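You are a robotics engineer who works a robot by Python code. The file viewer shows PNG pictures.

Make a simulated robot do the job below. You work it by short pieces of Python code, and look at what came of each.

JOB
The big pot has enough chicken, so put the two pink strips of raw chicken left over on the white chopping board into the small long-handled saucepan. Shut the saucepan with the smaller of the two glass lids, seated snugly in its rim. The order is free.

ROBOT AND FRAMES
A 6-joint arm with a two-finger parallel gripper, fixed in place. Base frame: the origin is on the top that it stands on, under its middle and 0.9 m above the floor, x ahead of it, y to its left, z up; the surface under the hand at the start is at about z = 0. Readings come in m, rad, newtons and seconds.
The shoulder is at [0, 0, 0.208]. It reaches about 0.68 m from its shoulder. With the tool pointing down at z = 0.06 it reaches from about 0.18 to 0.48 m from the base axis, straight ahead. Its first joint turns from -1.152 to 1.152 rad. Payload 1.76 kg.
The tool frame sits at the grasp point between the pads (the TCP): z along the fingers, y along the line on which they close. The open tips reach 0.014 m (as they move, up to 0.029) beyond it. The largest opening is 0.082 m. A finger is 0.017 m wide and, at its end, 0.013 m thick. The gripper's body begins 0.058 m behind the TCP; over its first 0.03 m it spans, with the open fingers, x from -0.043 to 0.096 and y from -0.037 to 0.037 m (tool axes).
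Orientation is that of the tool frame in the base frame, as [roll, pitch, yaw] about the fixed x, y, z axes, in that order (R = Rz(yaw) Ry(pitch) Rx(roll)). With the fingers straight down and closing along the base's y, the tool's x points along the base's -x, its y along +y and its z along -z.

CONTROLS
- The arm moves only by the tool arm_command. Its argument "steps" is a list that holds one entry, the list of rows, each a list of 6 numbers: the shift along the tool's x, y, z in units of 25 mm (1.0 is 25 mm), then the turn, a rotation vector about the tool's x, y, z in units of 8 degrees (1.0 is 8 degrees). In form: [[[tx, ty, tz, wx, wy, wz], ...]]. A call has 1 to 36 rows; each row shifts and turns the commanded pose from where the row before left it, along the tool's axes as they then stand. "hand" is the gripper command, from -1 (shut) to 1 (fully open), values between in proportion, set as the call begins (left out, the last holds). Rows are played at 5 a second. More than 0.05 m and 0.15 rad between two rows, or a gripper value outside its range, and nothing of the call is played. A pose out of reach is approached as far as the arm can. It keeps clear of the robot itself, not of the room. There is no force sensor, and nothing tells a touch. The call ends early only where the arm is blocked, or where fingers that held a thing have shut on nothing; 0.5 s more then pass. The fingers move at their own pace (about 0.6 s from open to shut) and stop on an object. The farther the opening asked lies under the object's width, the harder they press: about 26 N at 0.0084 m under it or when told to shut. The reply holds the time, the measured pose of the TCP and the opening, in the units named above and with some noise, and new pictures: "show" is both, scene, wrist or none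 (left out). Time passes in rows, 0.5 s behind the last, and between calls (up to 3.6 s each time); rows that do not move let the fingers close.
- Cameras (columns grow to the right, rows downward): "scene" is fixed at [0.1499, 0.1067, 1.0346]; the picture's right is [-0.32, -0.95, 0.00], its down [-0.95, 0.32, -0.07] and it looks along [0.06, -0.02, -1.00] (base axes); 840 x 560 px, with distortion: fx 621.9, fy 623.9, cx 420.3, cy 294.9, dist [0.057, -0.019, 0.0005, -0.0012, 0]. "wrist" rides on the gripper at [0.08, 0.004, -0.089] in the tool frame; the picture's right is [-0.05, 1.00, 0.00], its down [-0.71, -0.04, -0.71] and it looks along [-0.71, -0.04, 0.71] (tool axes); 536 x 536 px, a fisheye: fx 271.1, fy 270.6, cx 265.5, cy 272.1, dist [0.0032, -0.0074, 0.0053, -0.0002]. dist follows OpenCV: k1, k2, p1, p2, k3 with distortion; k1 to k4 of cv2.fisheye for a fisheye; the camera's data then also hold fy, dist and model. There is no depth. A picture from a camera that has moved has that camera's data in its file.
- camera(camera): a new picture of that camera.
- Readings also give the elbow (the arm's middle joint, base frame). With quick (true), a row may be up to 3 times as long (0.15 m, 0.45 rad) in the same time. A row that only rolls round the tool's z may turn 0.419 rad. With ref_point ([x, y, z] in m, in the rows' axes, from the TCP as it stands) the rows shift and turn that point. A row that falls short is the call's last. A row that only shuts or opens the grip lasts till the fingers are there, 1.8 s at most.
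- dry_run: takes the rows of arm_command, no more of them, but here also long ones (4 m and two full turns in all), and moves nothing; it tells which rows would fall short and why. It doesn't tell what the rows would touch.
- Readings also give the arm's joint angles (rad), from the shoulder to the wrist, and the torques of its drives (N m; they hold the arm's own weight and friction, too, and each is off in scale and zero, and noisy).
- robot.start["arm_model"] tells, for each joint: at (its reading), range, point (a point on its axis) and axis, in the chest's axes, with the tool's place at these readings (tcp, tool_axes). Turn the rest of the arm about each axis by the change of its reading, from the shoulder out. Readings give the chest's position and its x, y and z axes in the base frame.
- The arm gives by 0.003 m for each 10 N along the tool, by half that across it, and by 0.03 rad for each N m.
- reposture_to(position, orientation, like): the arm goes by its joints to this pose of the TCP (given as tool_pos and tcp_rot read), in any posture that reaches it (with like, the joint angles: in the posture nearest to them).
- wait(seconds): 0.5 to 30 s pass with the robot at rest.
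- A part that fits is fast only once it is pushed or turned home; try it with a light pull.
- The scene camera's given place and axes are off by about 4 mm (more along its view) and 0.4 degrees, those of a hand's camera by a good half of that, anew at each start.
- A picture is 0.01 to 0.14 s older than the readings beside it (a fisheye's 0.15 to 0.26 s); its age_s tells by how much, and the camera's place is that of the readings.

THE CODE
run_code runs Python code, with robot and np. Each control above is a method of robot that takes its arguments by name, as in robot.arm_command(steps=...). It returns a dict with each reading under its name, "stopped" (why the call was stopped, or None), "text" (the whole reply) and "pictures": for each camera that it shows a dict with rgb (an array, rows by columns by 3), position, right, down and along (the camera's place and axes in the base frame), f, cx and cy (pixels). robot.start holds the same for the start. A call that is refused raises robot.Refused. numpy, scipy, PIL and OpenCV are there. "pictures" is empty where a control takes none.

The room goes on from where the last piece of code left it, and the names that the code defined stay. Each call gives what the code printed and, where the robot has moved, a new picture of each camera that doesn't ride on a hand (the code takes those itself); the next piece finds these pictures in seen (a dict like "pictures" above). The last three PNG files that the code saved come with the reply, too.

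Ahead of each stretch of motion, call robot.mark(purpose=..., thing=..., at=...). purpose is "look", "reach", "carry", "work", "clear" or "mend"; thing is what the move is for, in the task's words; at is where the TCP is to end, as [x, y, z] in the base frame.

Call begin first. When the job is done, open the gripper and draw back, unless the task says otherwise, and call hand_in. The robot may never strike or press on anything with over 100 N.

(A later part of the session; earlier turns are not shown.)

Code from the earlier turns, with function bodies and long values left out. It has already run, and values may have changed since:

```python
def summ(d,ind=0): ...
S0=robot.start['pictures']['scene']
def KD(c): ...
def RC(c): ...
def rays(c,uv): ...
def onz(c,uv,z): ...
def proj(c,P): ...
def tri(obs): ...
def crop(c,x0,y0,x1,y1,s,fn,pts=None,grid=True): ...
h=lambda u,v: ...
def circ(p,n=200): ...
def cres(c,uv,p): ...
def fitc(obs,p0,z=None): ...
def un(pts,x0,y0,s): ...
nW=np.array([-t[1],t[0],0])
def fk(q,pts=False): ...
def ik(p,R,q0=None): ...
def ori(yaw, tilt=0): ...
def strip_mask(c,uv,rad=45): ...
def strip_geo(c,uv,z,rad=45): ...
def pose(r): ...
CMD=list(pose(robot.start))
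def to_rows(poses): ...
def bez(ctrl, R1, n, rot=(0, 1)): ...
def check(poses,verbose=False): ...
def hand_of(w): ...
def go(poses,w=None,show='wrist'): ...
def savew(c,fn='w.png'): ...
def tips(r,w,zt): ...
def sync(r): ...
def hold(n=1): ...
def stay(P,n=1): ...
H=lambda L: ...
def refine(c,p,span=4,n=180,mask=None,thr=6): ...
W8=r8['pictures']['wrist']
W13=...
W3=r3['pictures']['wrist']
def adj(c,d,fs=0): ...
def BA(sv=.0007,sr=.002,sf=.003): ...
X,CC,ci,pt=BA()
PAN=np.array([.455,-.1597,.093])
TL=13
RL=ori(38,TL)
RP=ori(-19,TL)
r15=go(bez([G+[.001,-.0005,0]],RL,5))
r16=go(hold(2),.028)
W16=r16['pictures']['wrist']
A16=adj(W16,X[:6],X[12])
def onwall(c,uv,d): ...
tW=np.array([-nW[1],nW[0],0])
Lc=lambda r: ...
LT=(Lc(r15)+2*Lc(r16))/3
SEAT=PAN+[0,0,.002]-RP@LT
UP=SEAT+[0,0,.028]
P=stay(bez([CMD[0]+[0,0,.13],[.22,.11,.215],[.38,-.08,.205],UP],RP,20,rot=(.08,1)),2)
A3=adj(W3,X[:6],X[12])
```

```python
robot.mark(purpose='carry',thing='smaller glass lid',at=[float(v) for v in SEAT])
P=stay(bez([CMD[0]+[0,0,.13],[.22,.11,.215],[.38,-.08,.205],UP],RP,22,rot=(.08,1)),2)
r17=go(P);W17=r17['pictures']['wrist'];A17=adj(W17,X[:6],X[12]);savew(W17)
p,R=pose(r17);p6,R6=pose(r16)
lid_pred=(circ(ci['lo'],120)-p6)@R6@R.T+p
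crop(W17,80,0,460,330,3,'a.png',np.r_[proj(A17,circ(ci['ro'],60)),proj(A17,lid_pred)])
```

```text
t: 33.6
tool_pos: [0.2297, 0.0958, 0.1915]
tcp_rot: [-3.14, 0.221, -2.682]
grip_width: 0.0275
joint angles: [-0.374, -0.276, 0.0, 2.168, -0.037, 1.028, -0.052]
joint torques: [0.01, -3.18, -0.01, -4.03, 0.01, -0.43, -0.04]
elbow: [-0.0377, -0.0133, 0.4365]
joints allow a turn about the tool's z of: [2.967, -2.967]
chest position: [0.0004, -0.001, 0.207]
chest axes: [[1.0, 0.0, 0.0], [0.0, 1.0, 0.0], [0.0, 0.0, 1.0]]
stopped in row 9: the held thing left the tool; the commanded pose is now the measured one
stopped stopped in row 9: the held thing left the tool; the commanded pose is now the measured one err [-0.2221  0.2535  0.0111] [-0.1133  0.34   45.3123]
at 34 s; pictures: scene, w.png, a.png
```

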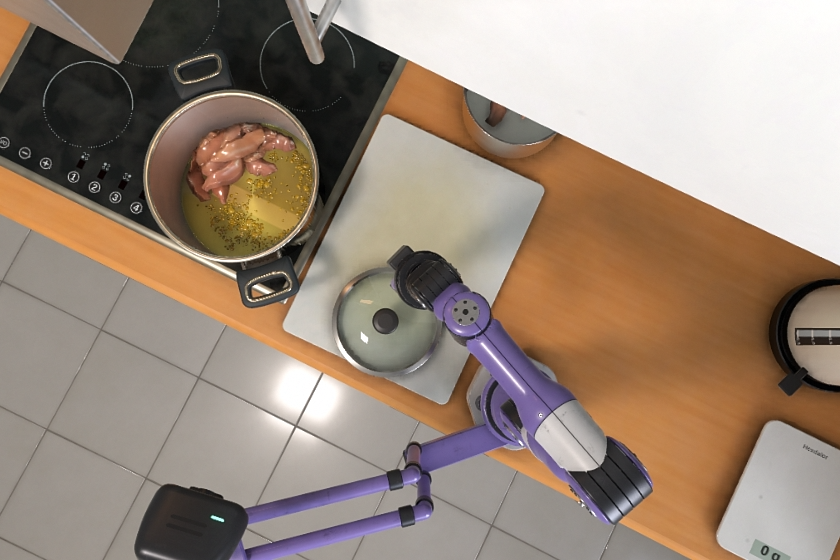

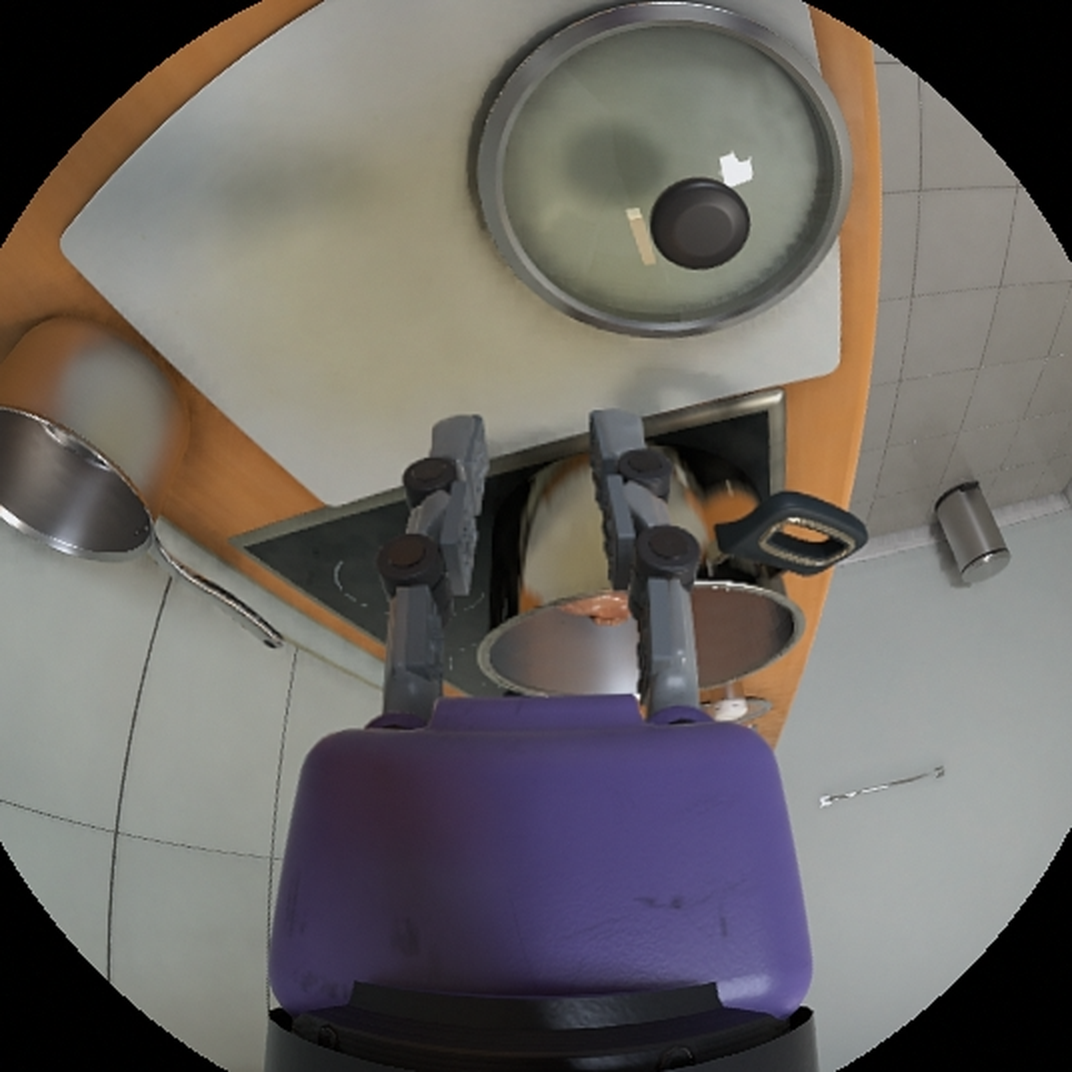

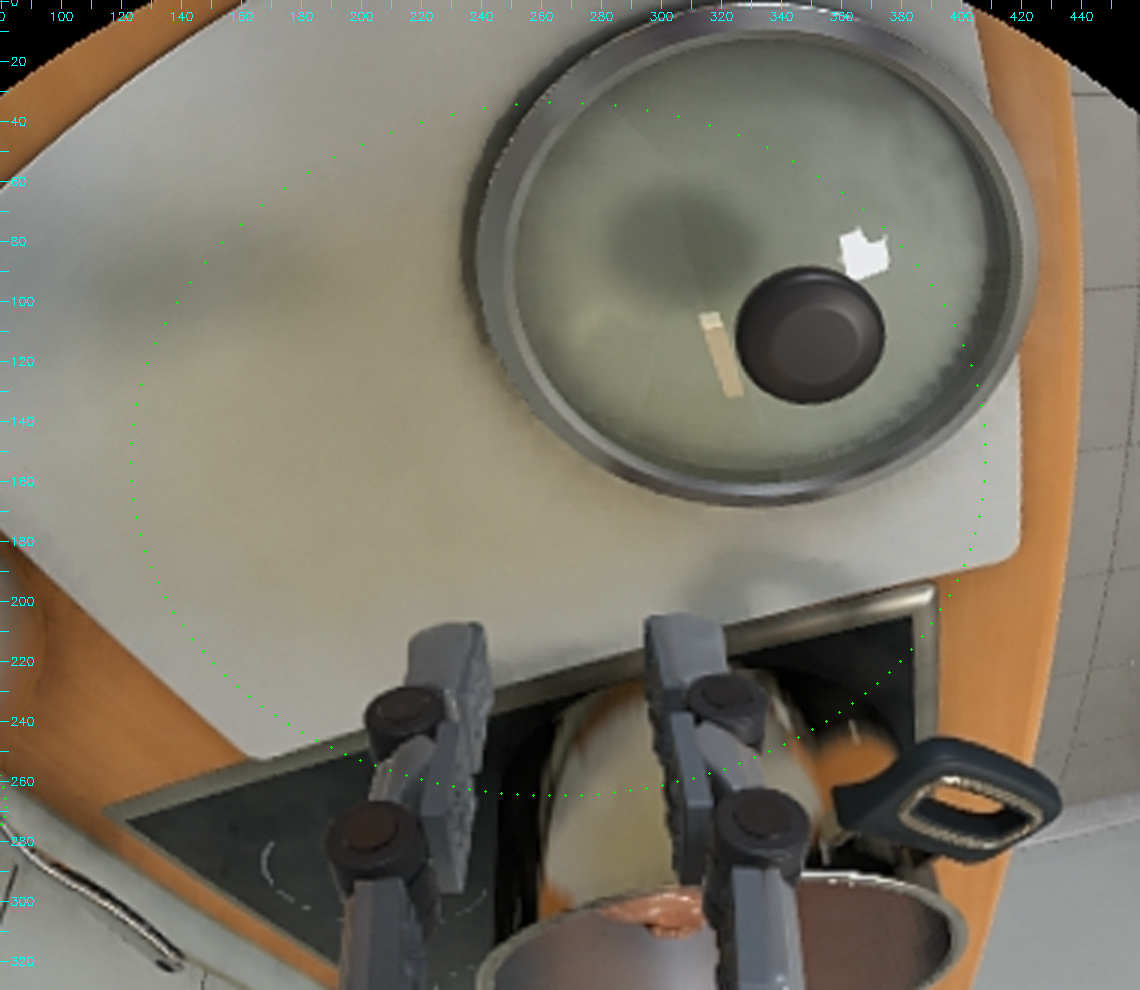

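```python
sync(r17);S17=seen['scene']
for k,sp in (('lo',3),('kn',3)):
    u=refine(S17,ci[k]+[.005,-.003,0,0],sp);u0=refine(S0,ci[k]+[.004,-.003,0,0],sp)
    print(k,fitc([(CC['S'],u)],ci[k],ci[k][2]),fitc([(CC['S'],u0)],ci[k],ci[k][2]))
kn17=un([(810,266),(760,283),(735,335),(755,383),(808,404),(862,386),(886,335),(865,289)],80,0,3)
print(fitc([(A17,kn17)],ci['kn'],.0605))
def br(c,g=.55):
    c=dict(c);c['rgb']=(255*(c['rgb']/255.)**g).astype(np.uint8);return c
crop(br(W16),180,180,360,310,7,'a.png');crop(br(W13),180,180,360,310,7,'b.png');crop(br(W8),180,180,360,310,7,'c.png')
```

```text
lo (array([0.1826, 0.1543, 0.019 , 0.0902]), np.float64(0.9349098990392715)) (array([0.1822, 0.1543, 0.019 , 0.0911]), np.float64(0.8498560053607183))
kn (array([0.1836, 0.1545, 0.0607, 0.0206]), np.float64(0.15483825714423416)) (array([0.1826, 0.1559, 0.0607, 0.0206]), np.float64(0.12836542357937103))
(array([0.1871, 0.1505, 0.0605, 0.0213]), np.float64(0.530342324693141))
at 34 s; pictures: a.png, b.png, c.png
```

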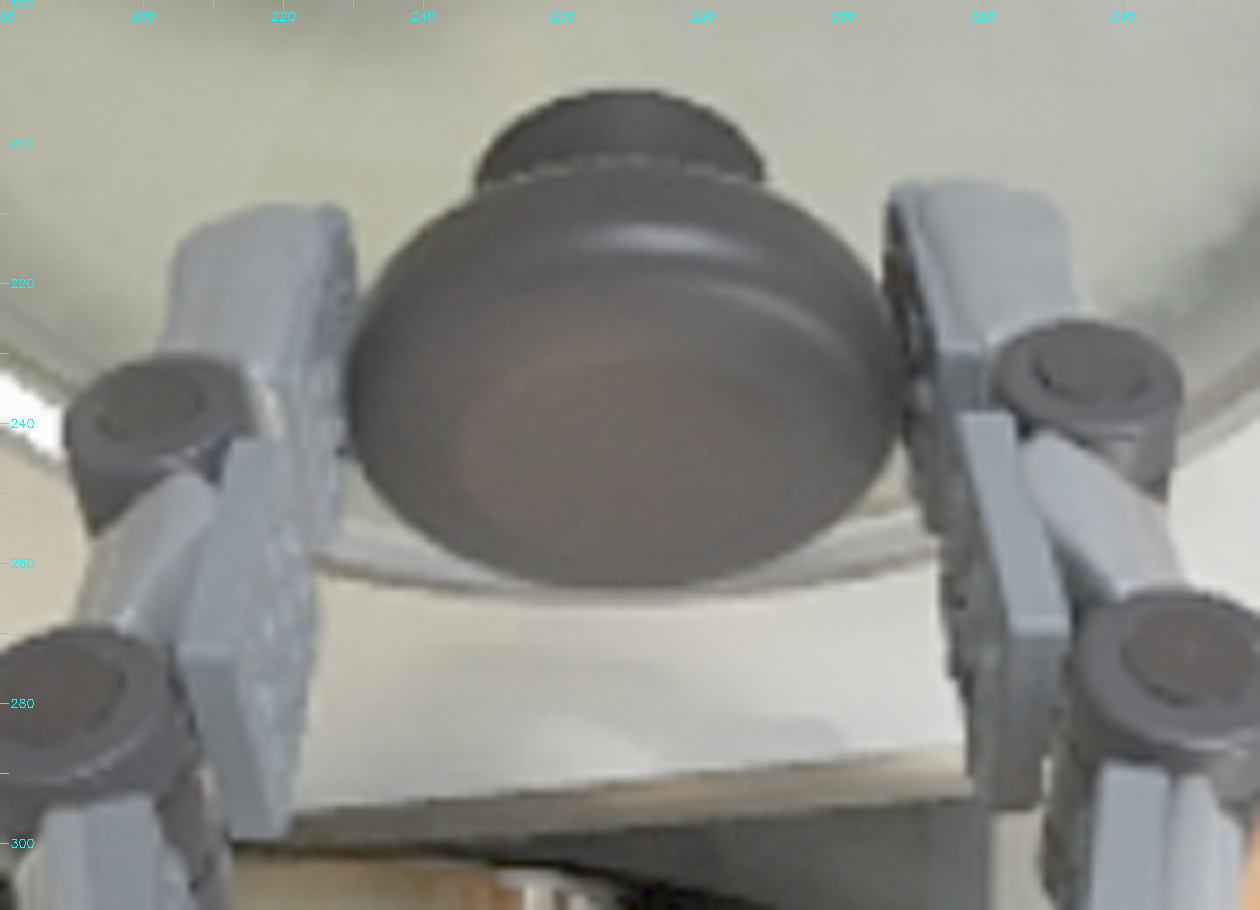

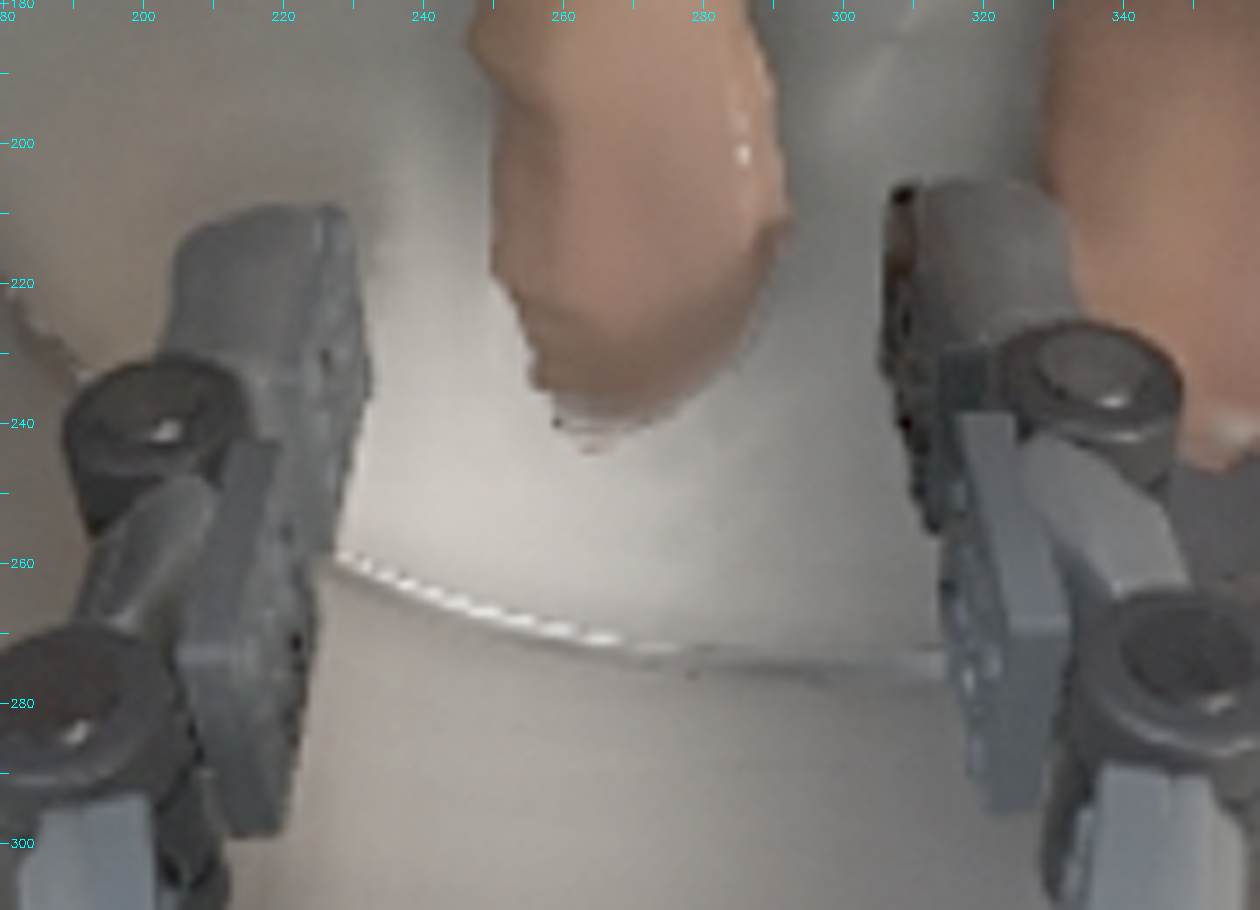

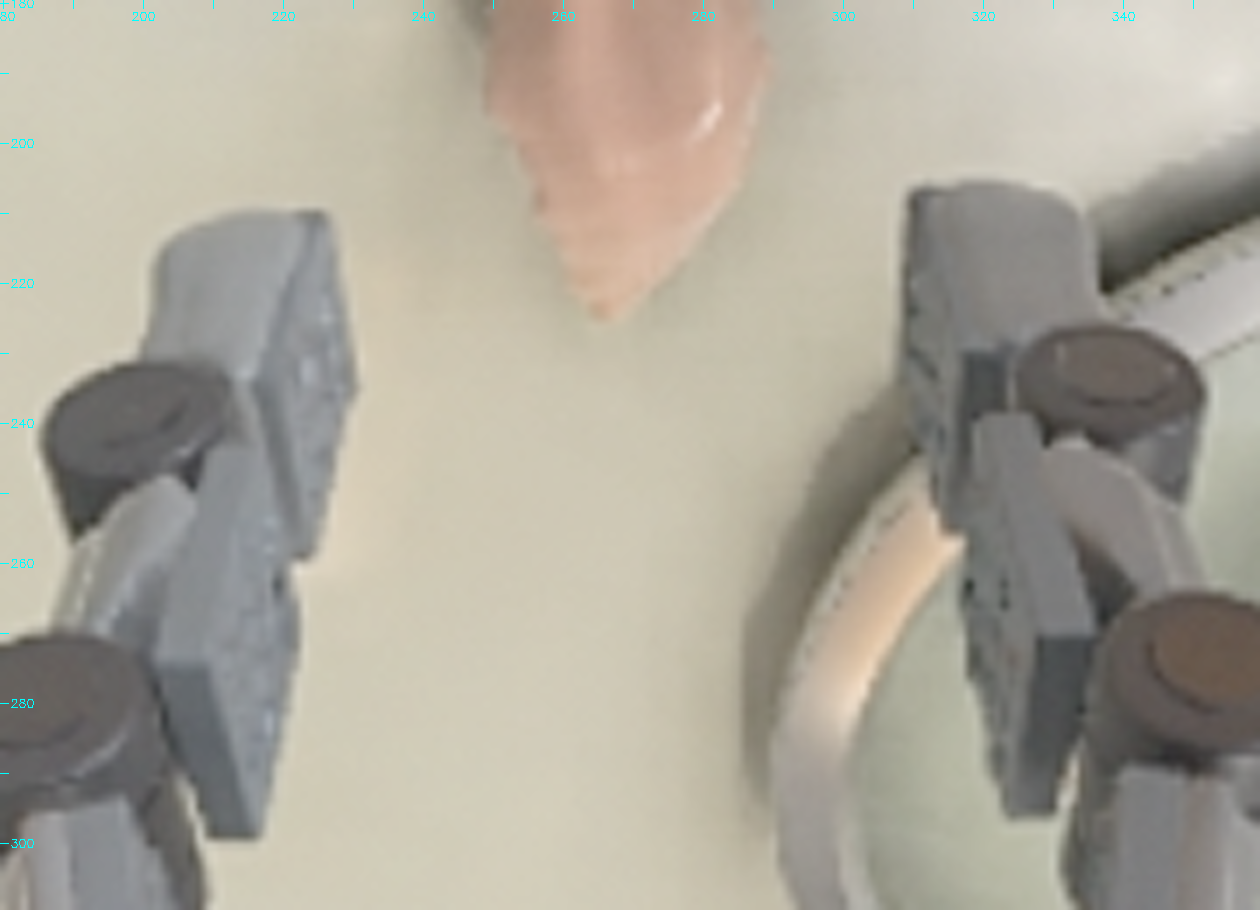

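```python
KN2=np.array([.1836,.1536,.0605]);G2=KN2-RL@[.0012,0,.0115];print(G2)
P=stay(bez([G2+[.005,-.006,.11],G2+[0,0,.07],G2],RL,10,rot=(0,.7)),2);check(P)
robot.mark(purpose='mend',thing='smaller glass lid',at=[float(v) for v in G2])
r18=go(P,.062);W18=r18['pictures']['wrist'];A18=adj(W18,X[:6],X[12])
crop(br(W18),150,150,390,320,5,'a.png',np.r_[proj(A18,circ(np.r_[KN2,.0207],40))])
p,R=pose(r18);print('knob in tool',R.T@(KN2-p))
```

```text
[0.1825 0.1527 0.072 ]
max step 0.02454584596510874 0.05429834250015822
every row is in reach
t: 36.0
tool_pos: [0.1823, 0.1521, 0.0721]
tcp_rot: [-3.14, 0.227, -2.479]
grip_width: 0.0615
joint angles: [-0.71, -0.033, 0.0, 2.491, 0.012, 0.457, 0.038]
joint torques: [0.22, -4.4, 0.02, -3.09, 0.03, -0.28, -0.01]
elbow: [0.0166, 0.0104, 0.4389]
joints allow a turn about the tool's z of: [2.967, -2.967]
chest position: [0.0004, -0.001, 0.207]
chest axes: [[1.0, 0.0, 0.0], [0.0, 1.0, 0.0], [0.0, 0.0, 1.0]]
stopped None err [-0.0002 -0.0006  0.0001] [-0.0663 -0.0596 -0.0568]
knob in tool [0.0007 0.0004 0.0117]
at 36 s; pictures: scene, a.png
```

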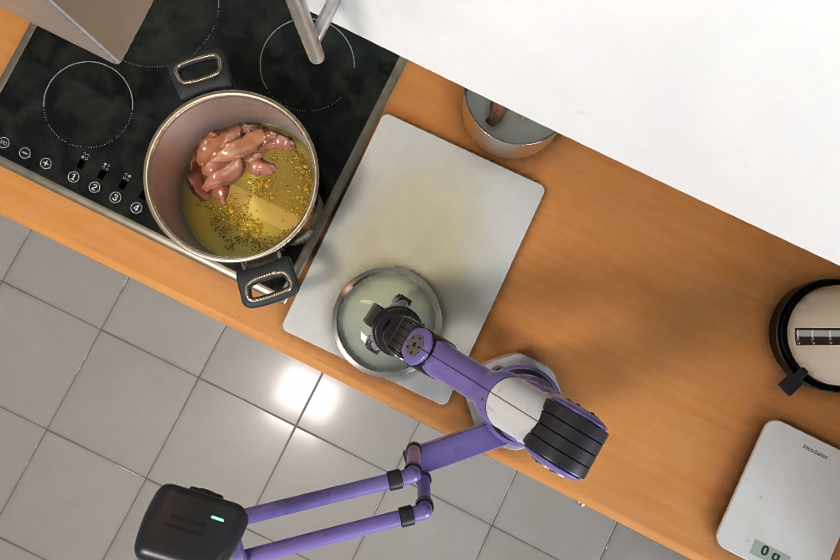

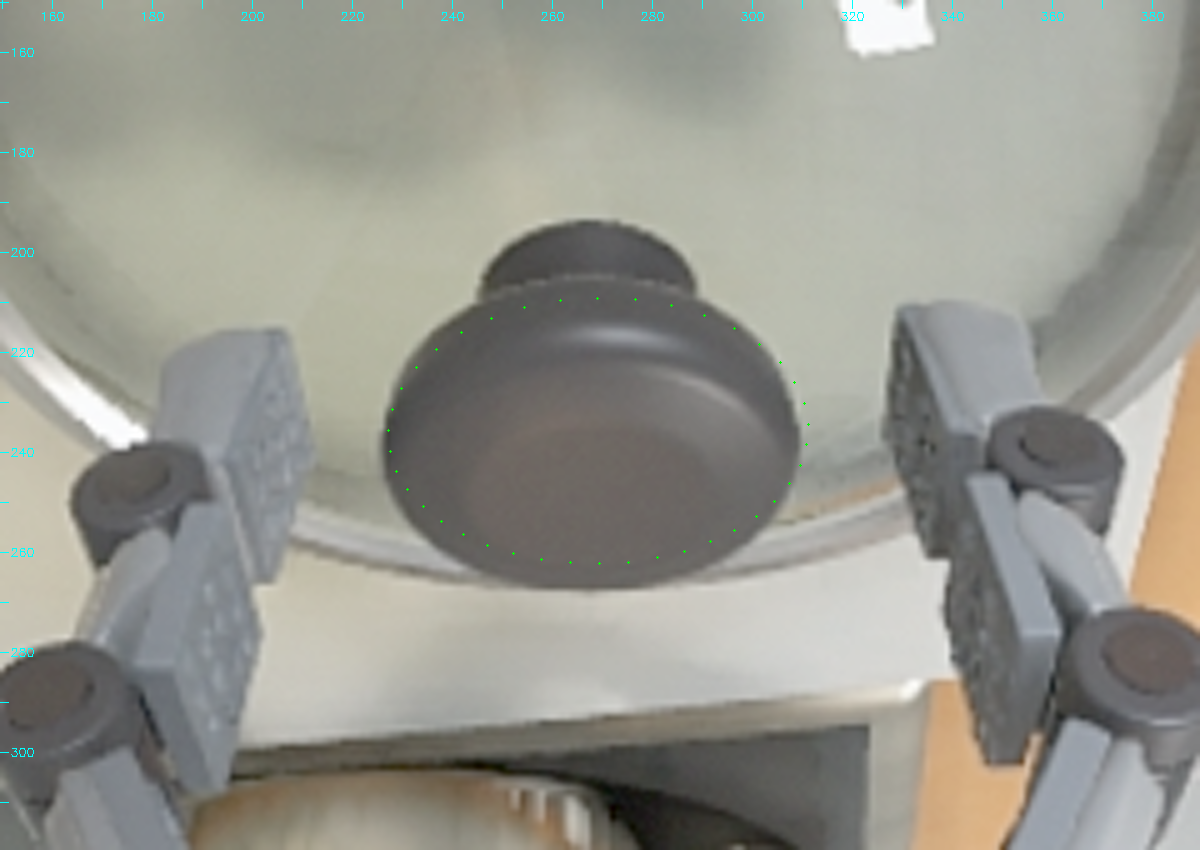

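```python
r19=go(stay([(CMD[0]-.0015*RL[:,0],RL)],4),0.0);W19=r19['pictures']['wrist'];S19=None
crop(br(W19),180,180,360,310,7,'a.png')
```

```text
t: 37.1
tool_pos: [0.1833, 0.1543, 0.0738]
tcp_rot: [3.141, 0.229, -2.479]
grip_width: 0.0399
joint angles: [-0.707, -0.033, 0.0, 2.485, 0.012, 0.461, 0.037]
joint torques: [0.2, -3.2, -0.03, -2.76, -0.17, -0.12, -0.03]
elbow: [0.0166, 0.0104, 0.4389]
joints allow a turn about the tool's z of: [2.967, -2.967]
chest position: [0.0004, -0.001, 0.207]
chest axes: [[1.0, 0.0, 0.0], [0.0, 1.0, 0.0], [0.0, 0.0, 1.0]]
stopped None err [-0.0003  0.0007  0.0015] [ 0.1004 -0.0748 -0.0286]
at 37 s; pictures: scene, a.png
```

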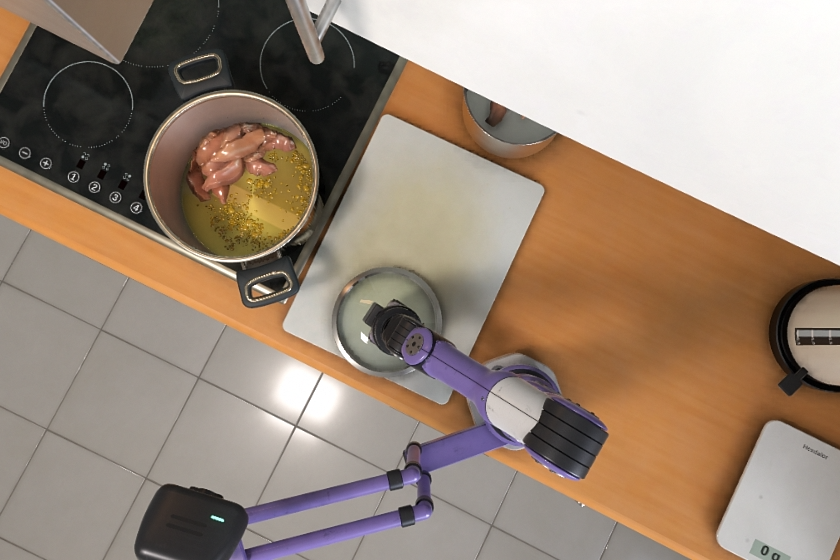

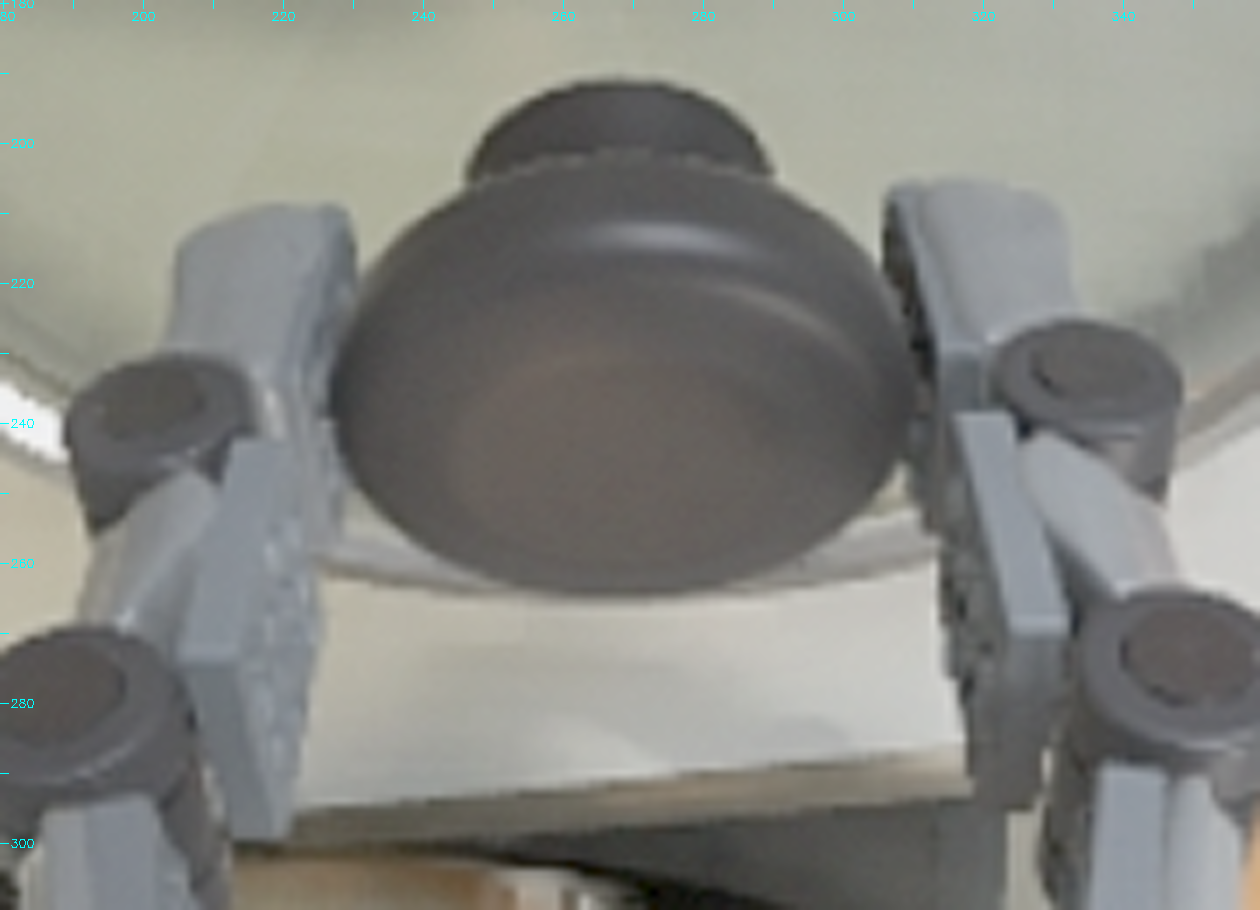

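```python
robot.mark(purpose='carry',thing='smaller glass lid',at=[float(v) for v in SEAT])
r20=go(stay(bez([CMD[0]+[0,0,.011]],RL,4),1));W20=r20['pictures']['wrist']
crop(br(W20),180,180,360,310,7,'a.png');crop(W19,80,0,460,330,3,'b.png');crop(W20,80,0,460,330,3,'c.png')
```

```text
t: 38.4
tool_pos: [0.1834, 0.1545, 0.0832]
tcp_rot: [-3.14, 0.229, -2.479]
grip_width: 0.0399
joint angles: [-0.714, -0.075, 0.0, 2.473, 0.016, 0.517, 0.042]
joint torques: [0.62, -4.06, -0.02, -4.12, -0.05, -0.39, -0.05]
elbow: [0.0044, 0.0063, 0.4409]
joints allow a turn about the tool's z of: [2.967, -2.967]
chest position: [0.0004, -0.001, 0.207]
chest axes: [[1.0, 0.0, 0.0], [0.0, 1.0, 0.0], [0.0, 0.0, 1.0]]
stopped None err [-0.0002  0.0009 -0.0001] [ 0.0042 -0.1499 -0.0569]
at 38 s; pictures: scene, a.png, b.png, c.png
```

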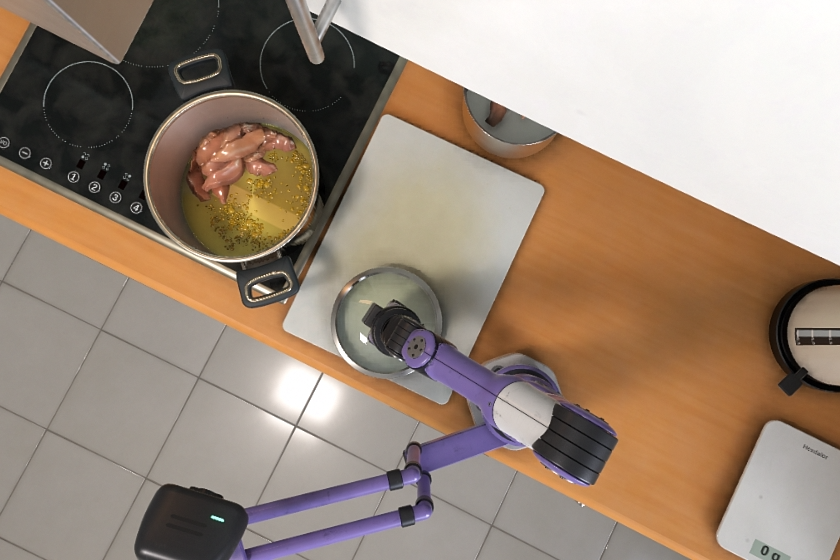

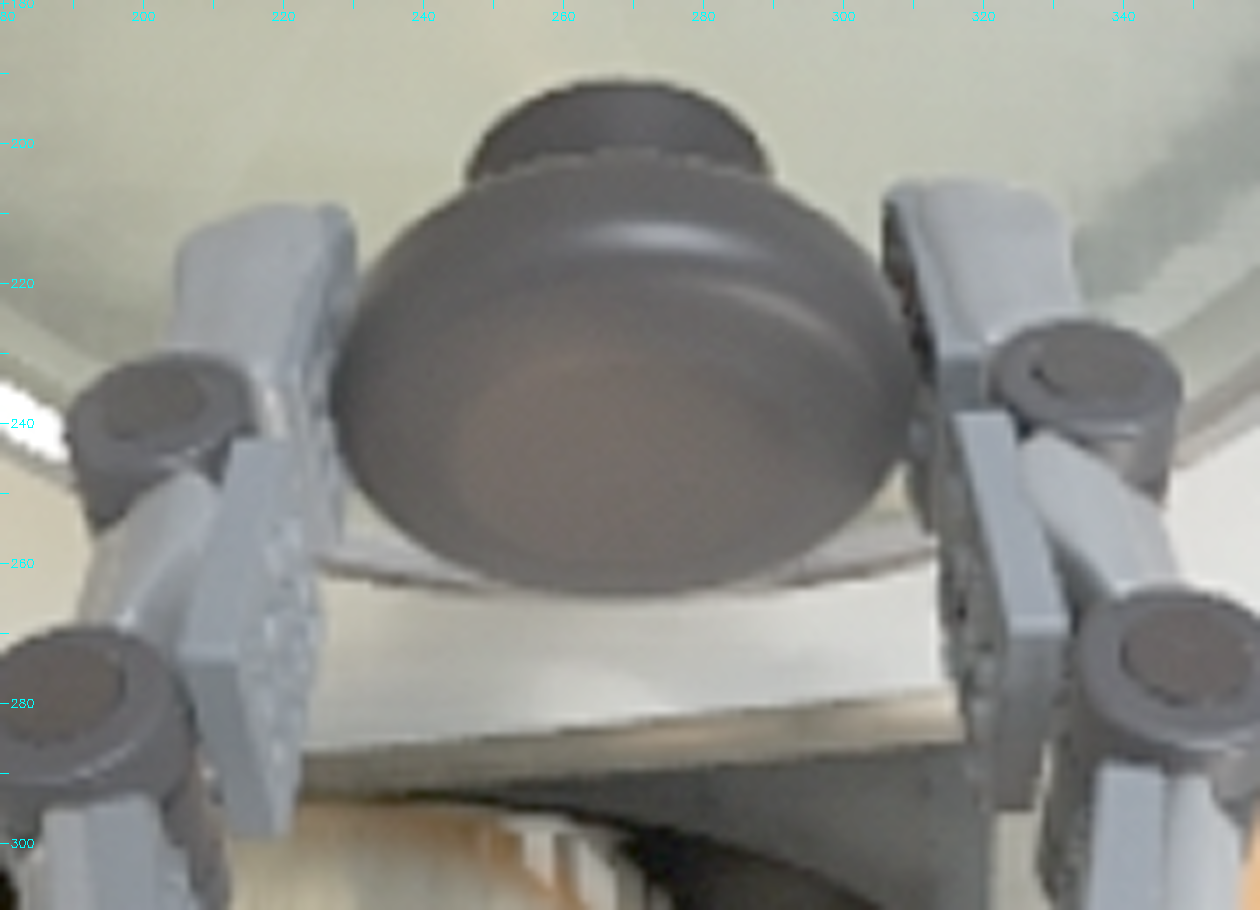

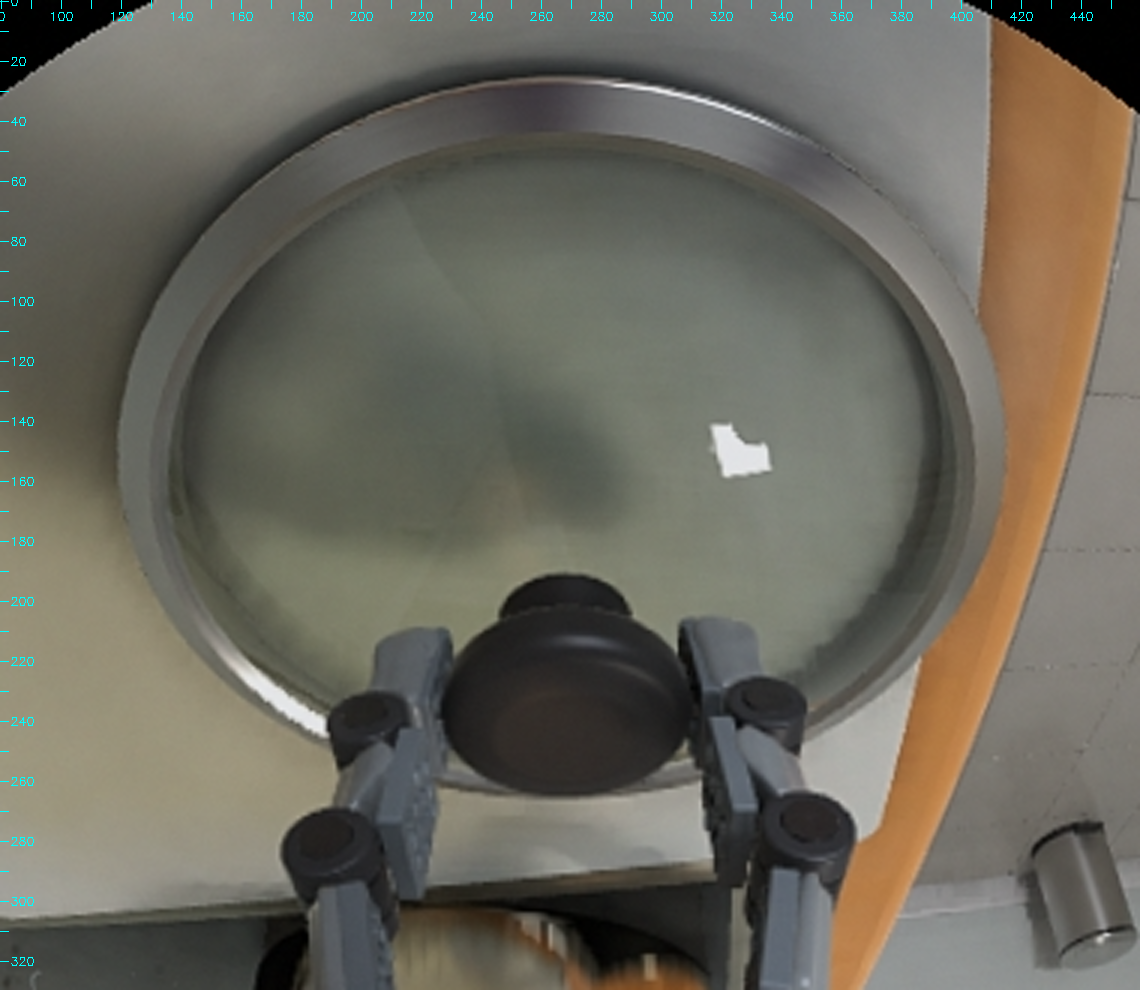

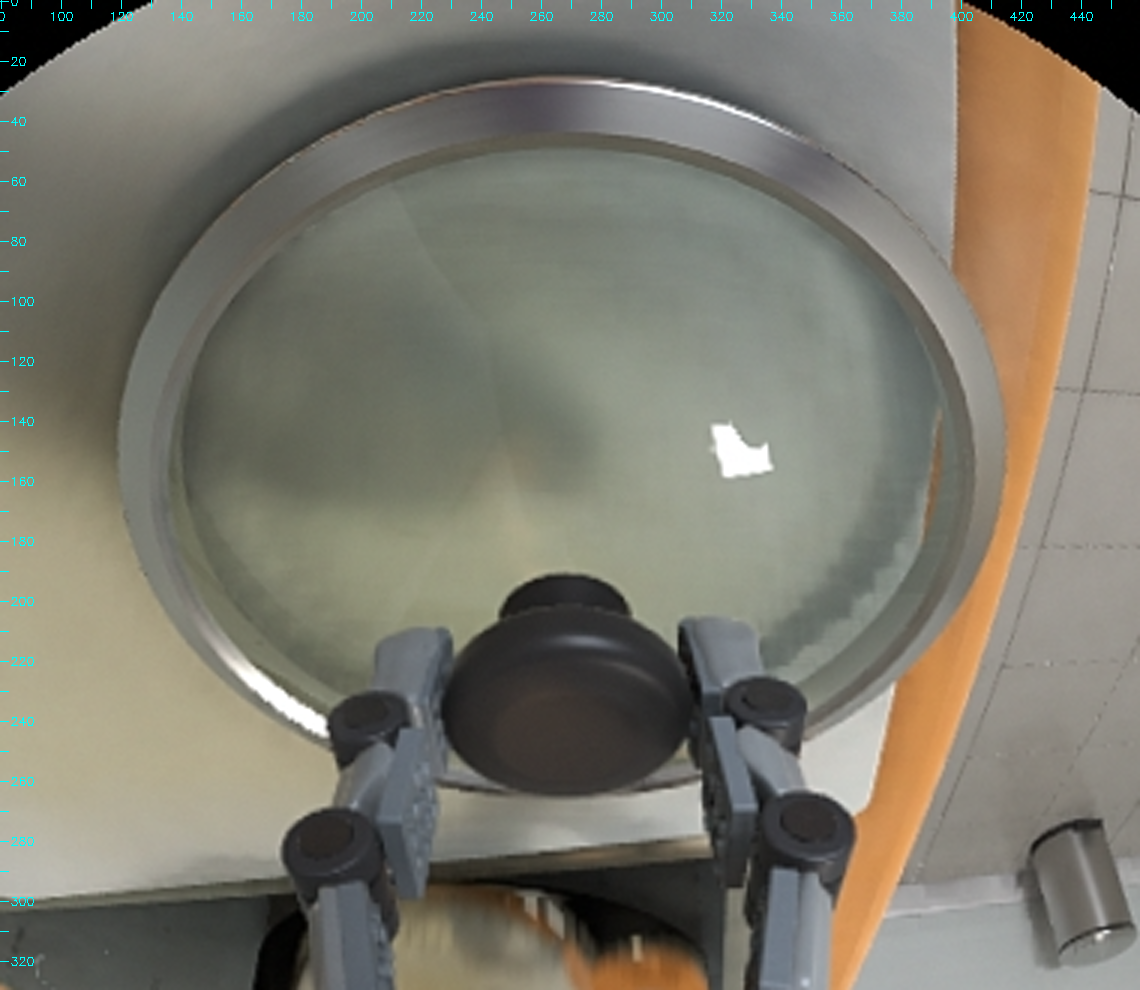

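```python
p19,R19=pose(r19);A19=adj(W19,X[:6],X[12])
msk=lambda a: a[1]>232 and 180<a[0]<360
u19=refine(A19,np.r_[KN2[:2],.019,.0905],3,mask=msk);print(len(u19),fitc([(A19,u19)],ci['lo'],.019),fitc([(A19,u19)],ci['lo'],.02))
P=bez([CMD[0]+[.012,-.014,.02],[.245,.083,.118]],ori(23,TL),8);check(P)
r21=go(P);W21=r21['pictures']['wrist'];crop(W21,80,0,460,330,3,'c.png')
```

```text
125 (array([0.1834, 0.153 , 0.019 , 0.0903]), np.float64(0.5828788962213669)) (array([0.1827, 0.1525, 0.02  , 0.0896]), np.float64(0.5828788915251003))
max step 0.01931864262192689 0.06078243741720636
every row is in reach
t: 40.3
tool_pos: [0.2442, 0.0837, 0.1176]
tcp_rot: [3.141, 0.224, -2.74]
grip_width: 0.0399
joint angles: [-0.307, -0.098, 0.0, 2.325, -0.028, 0.689, -0.077]
joint torques: [0.27, -5.36, 0.07, -4.18, -0.05, -0.51, -0.03]
elbow: [0.0032, 0.0002, 0.443]
joints allow a turn about the tool's z of: [2.967, -2.793]
chest position: [0.0004, -0.001, 0.207]
chest axes: [[1.0, 0.0, 0.0], [0.0, 1.0, 0.0], [0.0, 0.0, 1.0]]
stopped None err [-0.0008  0.0007 -0.0004] [-0.0343  0.1655  0.0172]
at 40 s; pictures: scene, c.png
```

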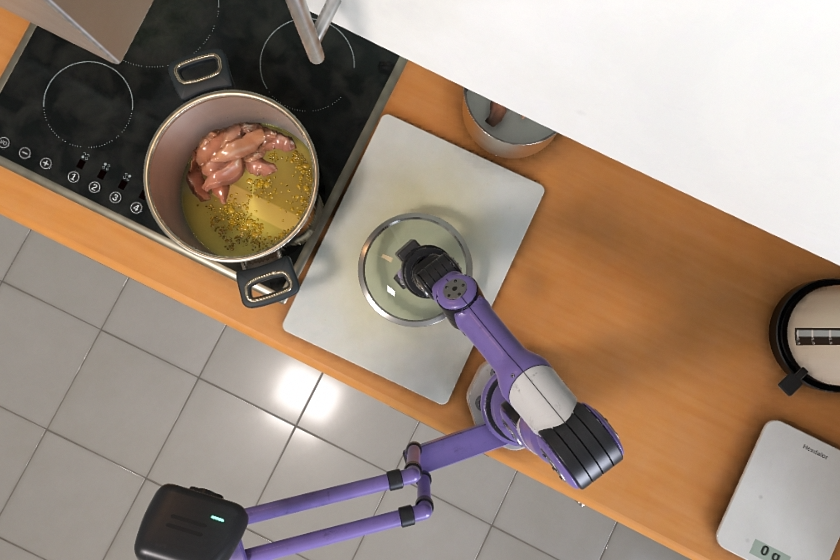

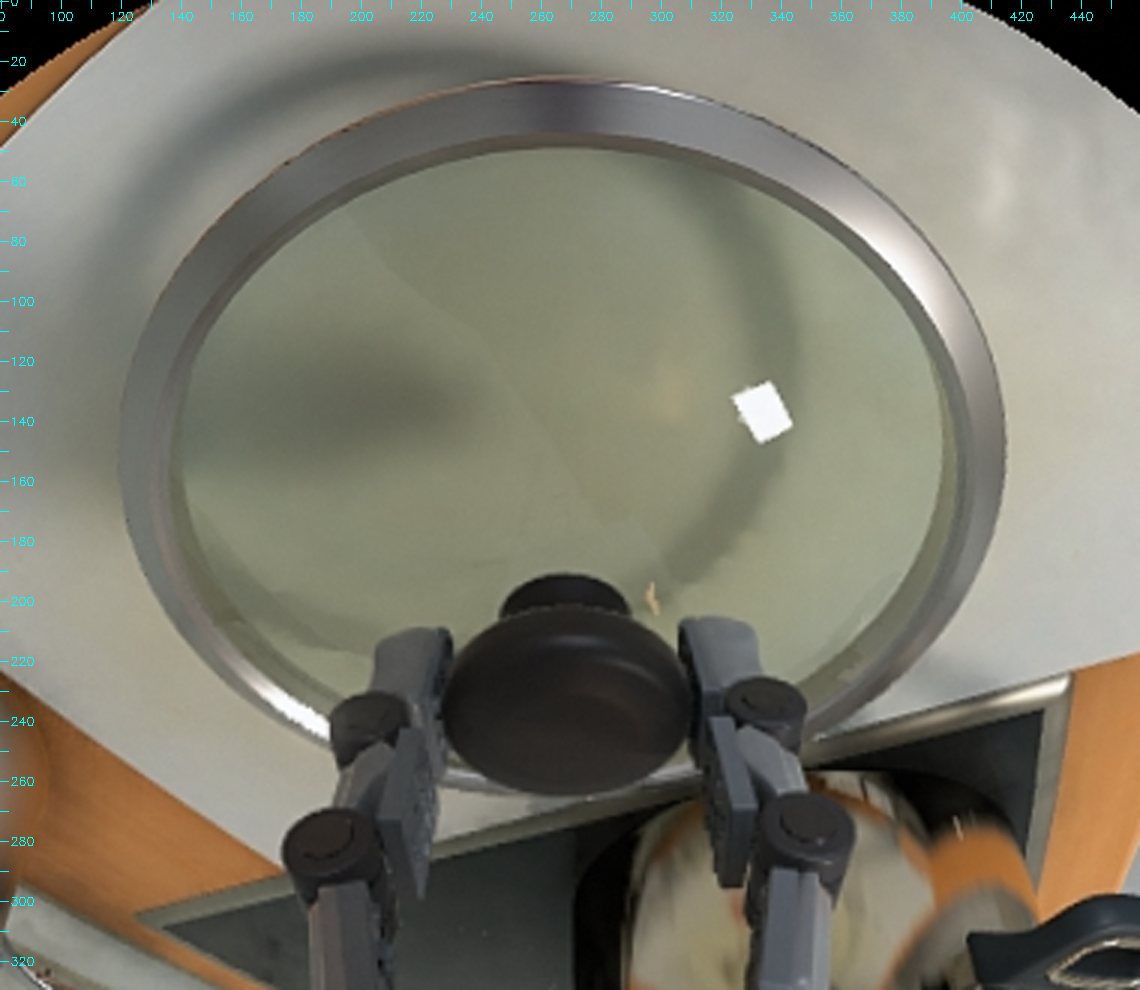

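```python
LID19=np.array([.1834,.153,.019,.0903]);LT=R19.T@(LID19[:3]-p19);print(LT)
SEAT=PAN+[0,0,.002]-RP@LT;UP=SEAT+[0,0,.025];print(SEAT)
P=stay(bez([[.265,.06,.20],[.31,.005,.195],[.40,-.10,.195],UP],RP,18),3);check(P)
cl=[(round(float(np.linalg.norm((p+R@LT-PAN)[:2])),3),round(float((p+R@LT)[2]-.01-PAN[2]),3)) for p,R in P];print(cl)
assert all(z>.015 for d,z in cl if d<.22)
robot.mark(purpose='carry',thing='smaller glass lid',at=[float(v) for v in SEAT])
r22=go(P);W22=r22['pictures']['wrist'];A22=adj(W22,X[:6],X[12]);savew(W22)
crop(br(W22,.7),100,0,440,300,4,'c.png',np.r_[proj(A22,circ(ci['ro'],60)),proj(A22,circ(ci['ri'],60)),proj(A22,circ(ci['fl'],60))])
```

```text
[ 0.0131 -0.0011  0.0532]
[ 0.4562 -0.1589  0.1498]
max step 0.03054341454346427 0.07907694079210281
every row is in reach
[(0.319, -0.037), (0.316, -0.03), (0.31, -0.019), (0.299, -0.005), (0.283, 0.009), (0.261, 0.02), (0.234, 0.028), (0.205, 0.032), (0.174, 0.033), (0.144, 0.033), (0.114, 0.032), (0.087, 0.03), (0.062, 0.028), (0.04, 0.025), (0.023, 0.022), (0.01, 0.019), (0.003, 0.018), (0.0, 0.017), (0.0, 0.017), (0.0, 0.017), (0.0, 0.017)]
t: 44.5
tool_pos: [0.4559, -0.1587, 0.1749]
tcp_rot: [3.136, 0.225, 2.815]
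grip_width: 0.0399
joint angles: [0.34, 0.857, 0.0, 0.721, -0.026, 1.34, 0.012]
joint torques: [0.12, -12.27, 0.05, -5.09, 0.07, -0.47, -0.01]
elbow: [0.1804, -0.0651, 0.3385]
joints allow a turn about the tool's z of: [2.967, -2.967]
chest position: [0.0004, -0.001, 0.207]
chest axes: [[1.0, 0.0, 0.0], [0.0, 1.0, 0.0], [0.0, 0.0, 1.0]]
stopped None err [-0.0003  0.0002  0.0001] [0.3306 0.0017 0.3594]
at 45 s; pictures: scene, w.png, c.png
```

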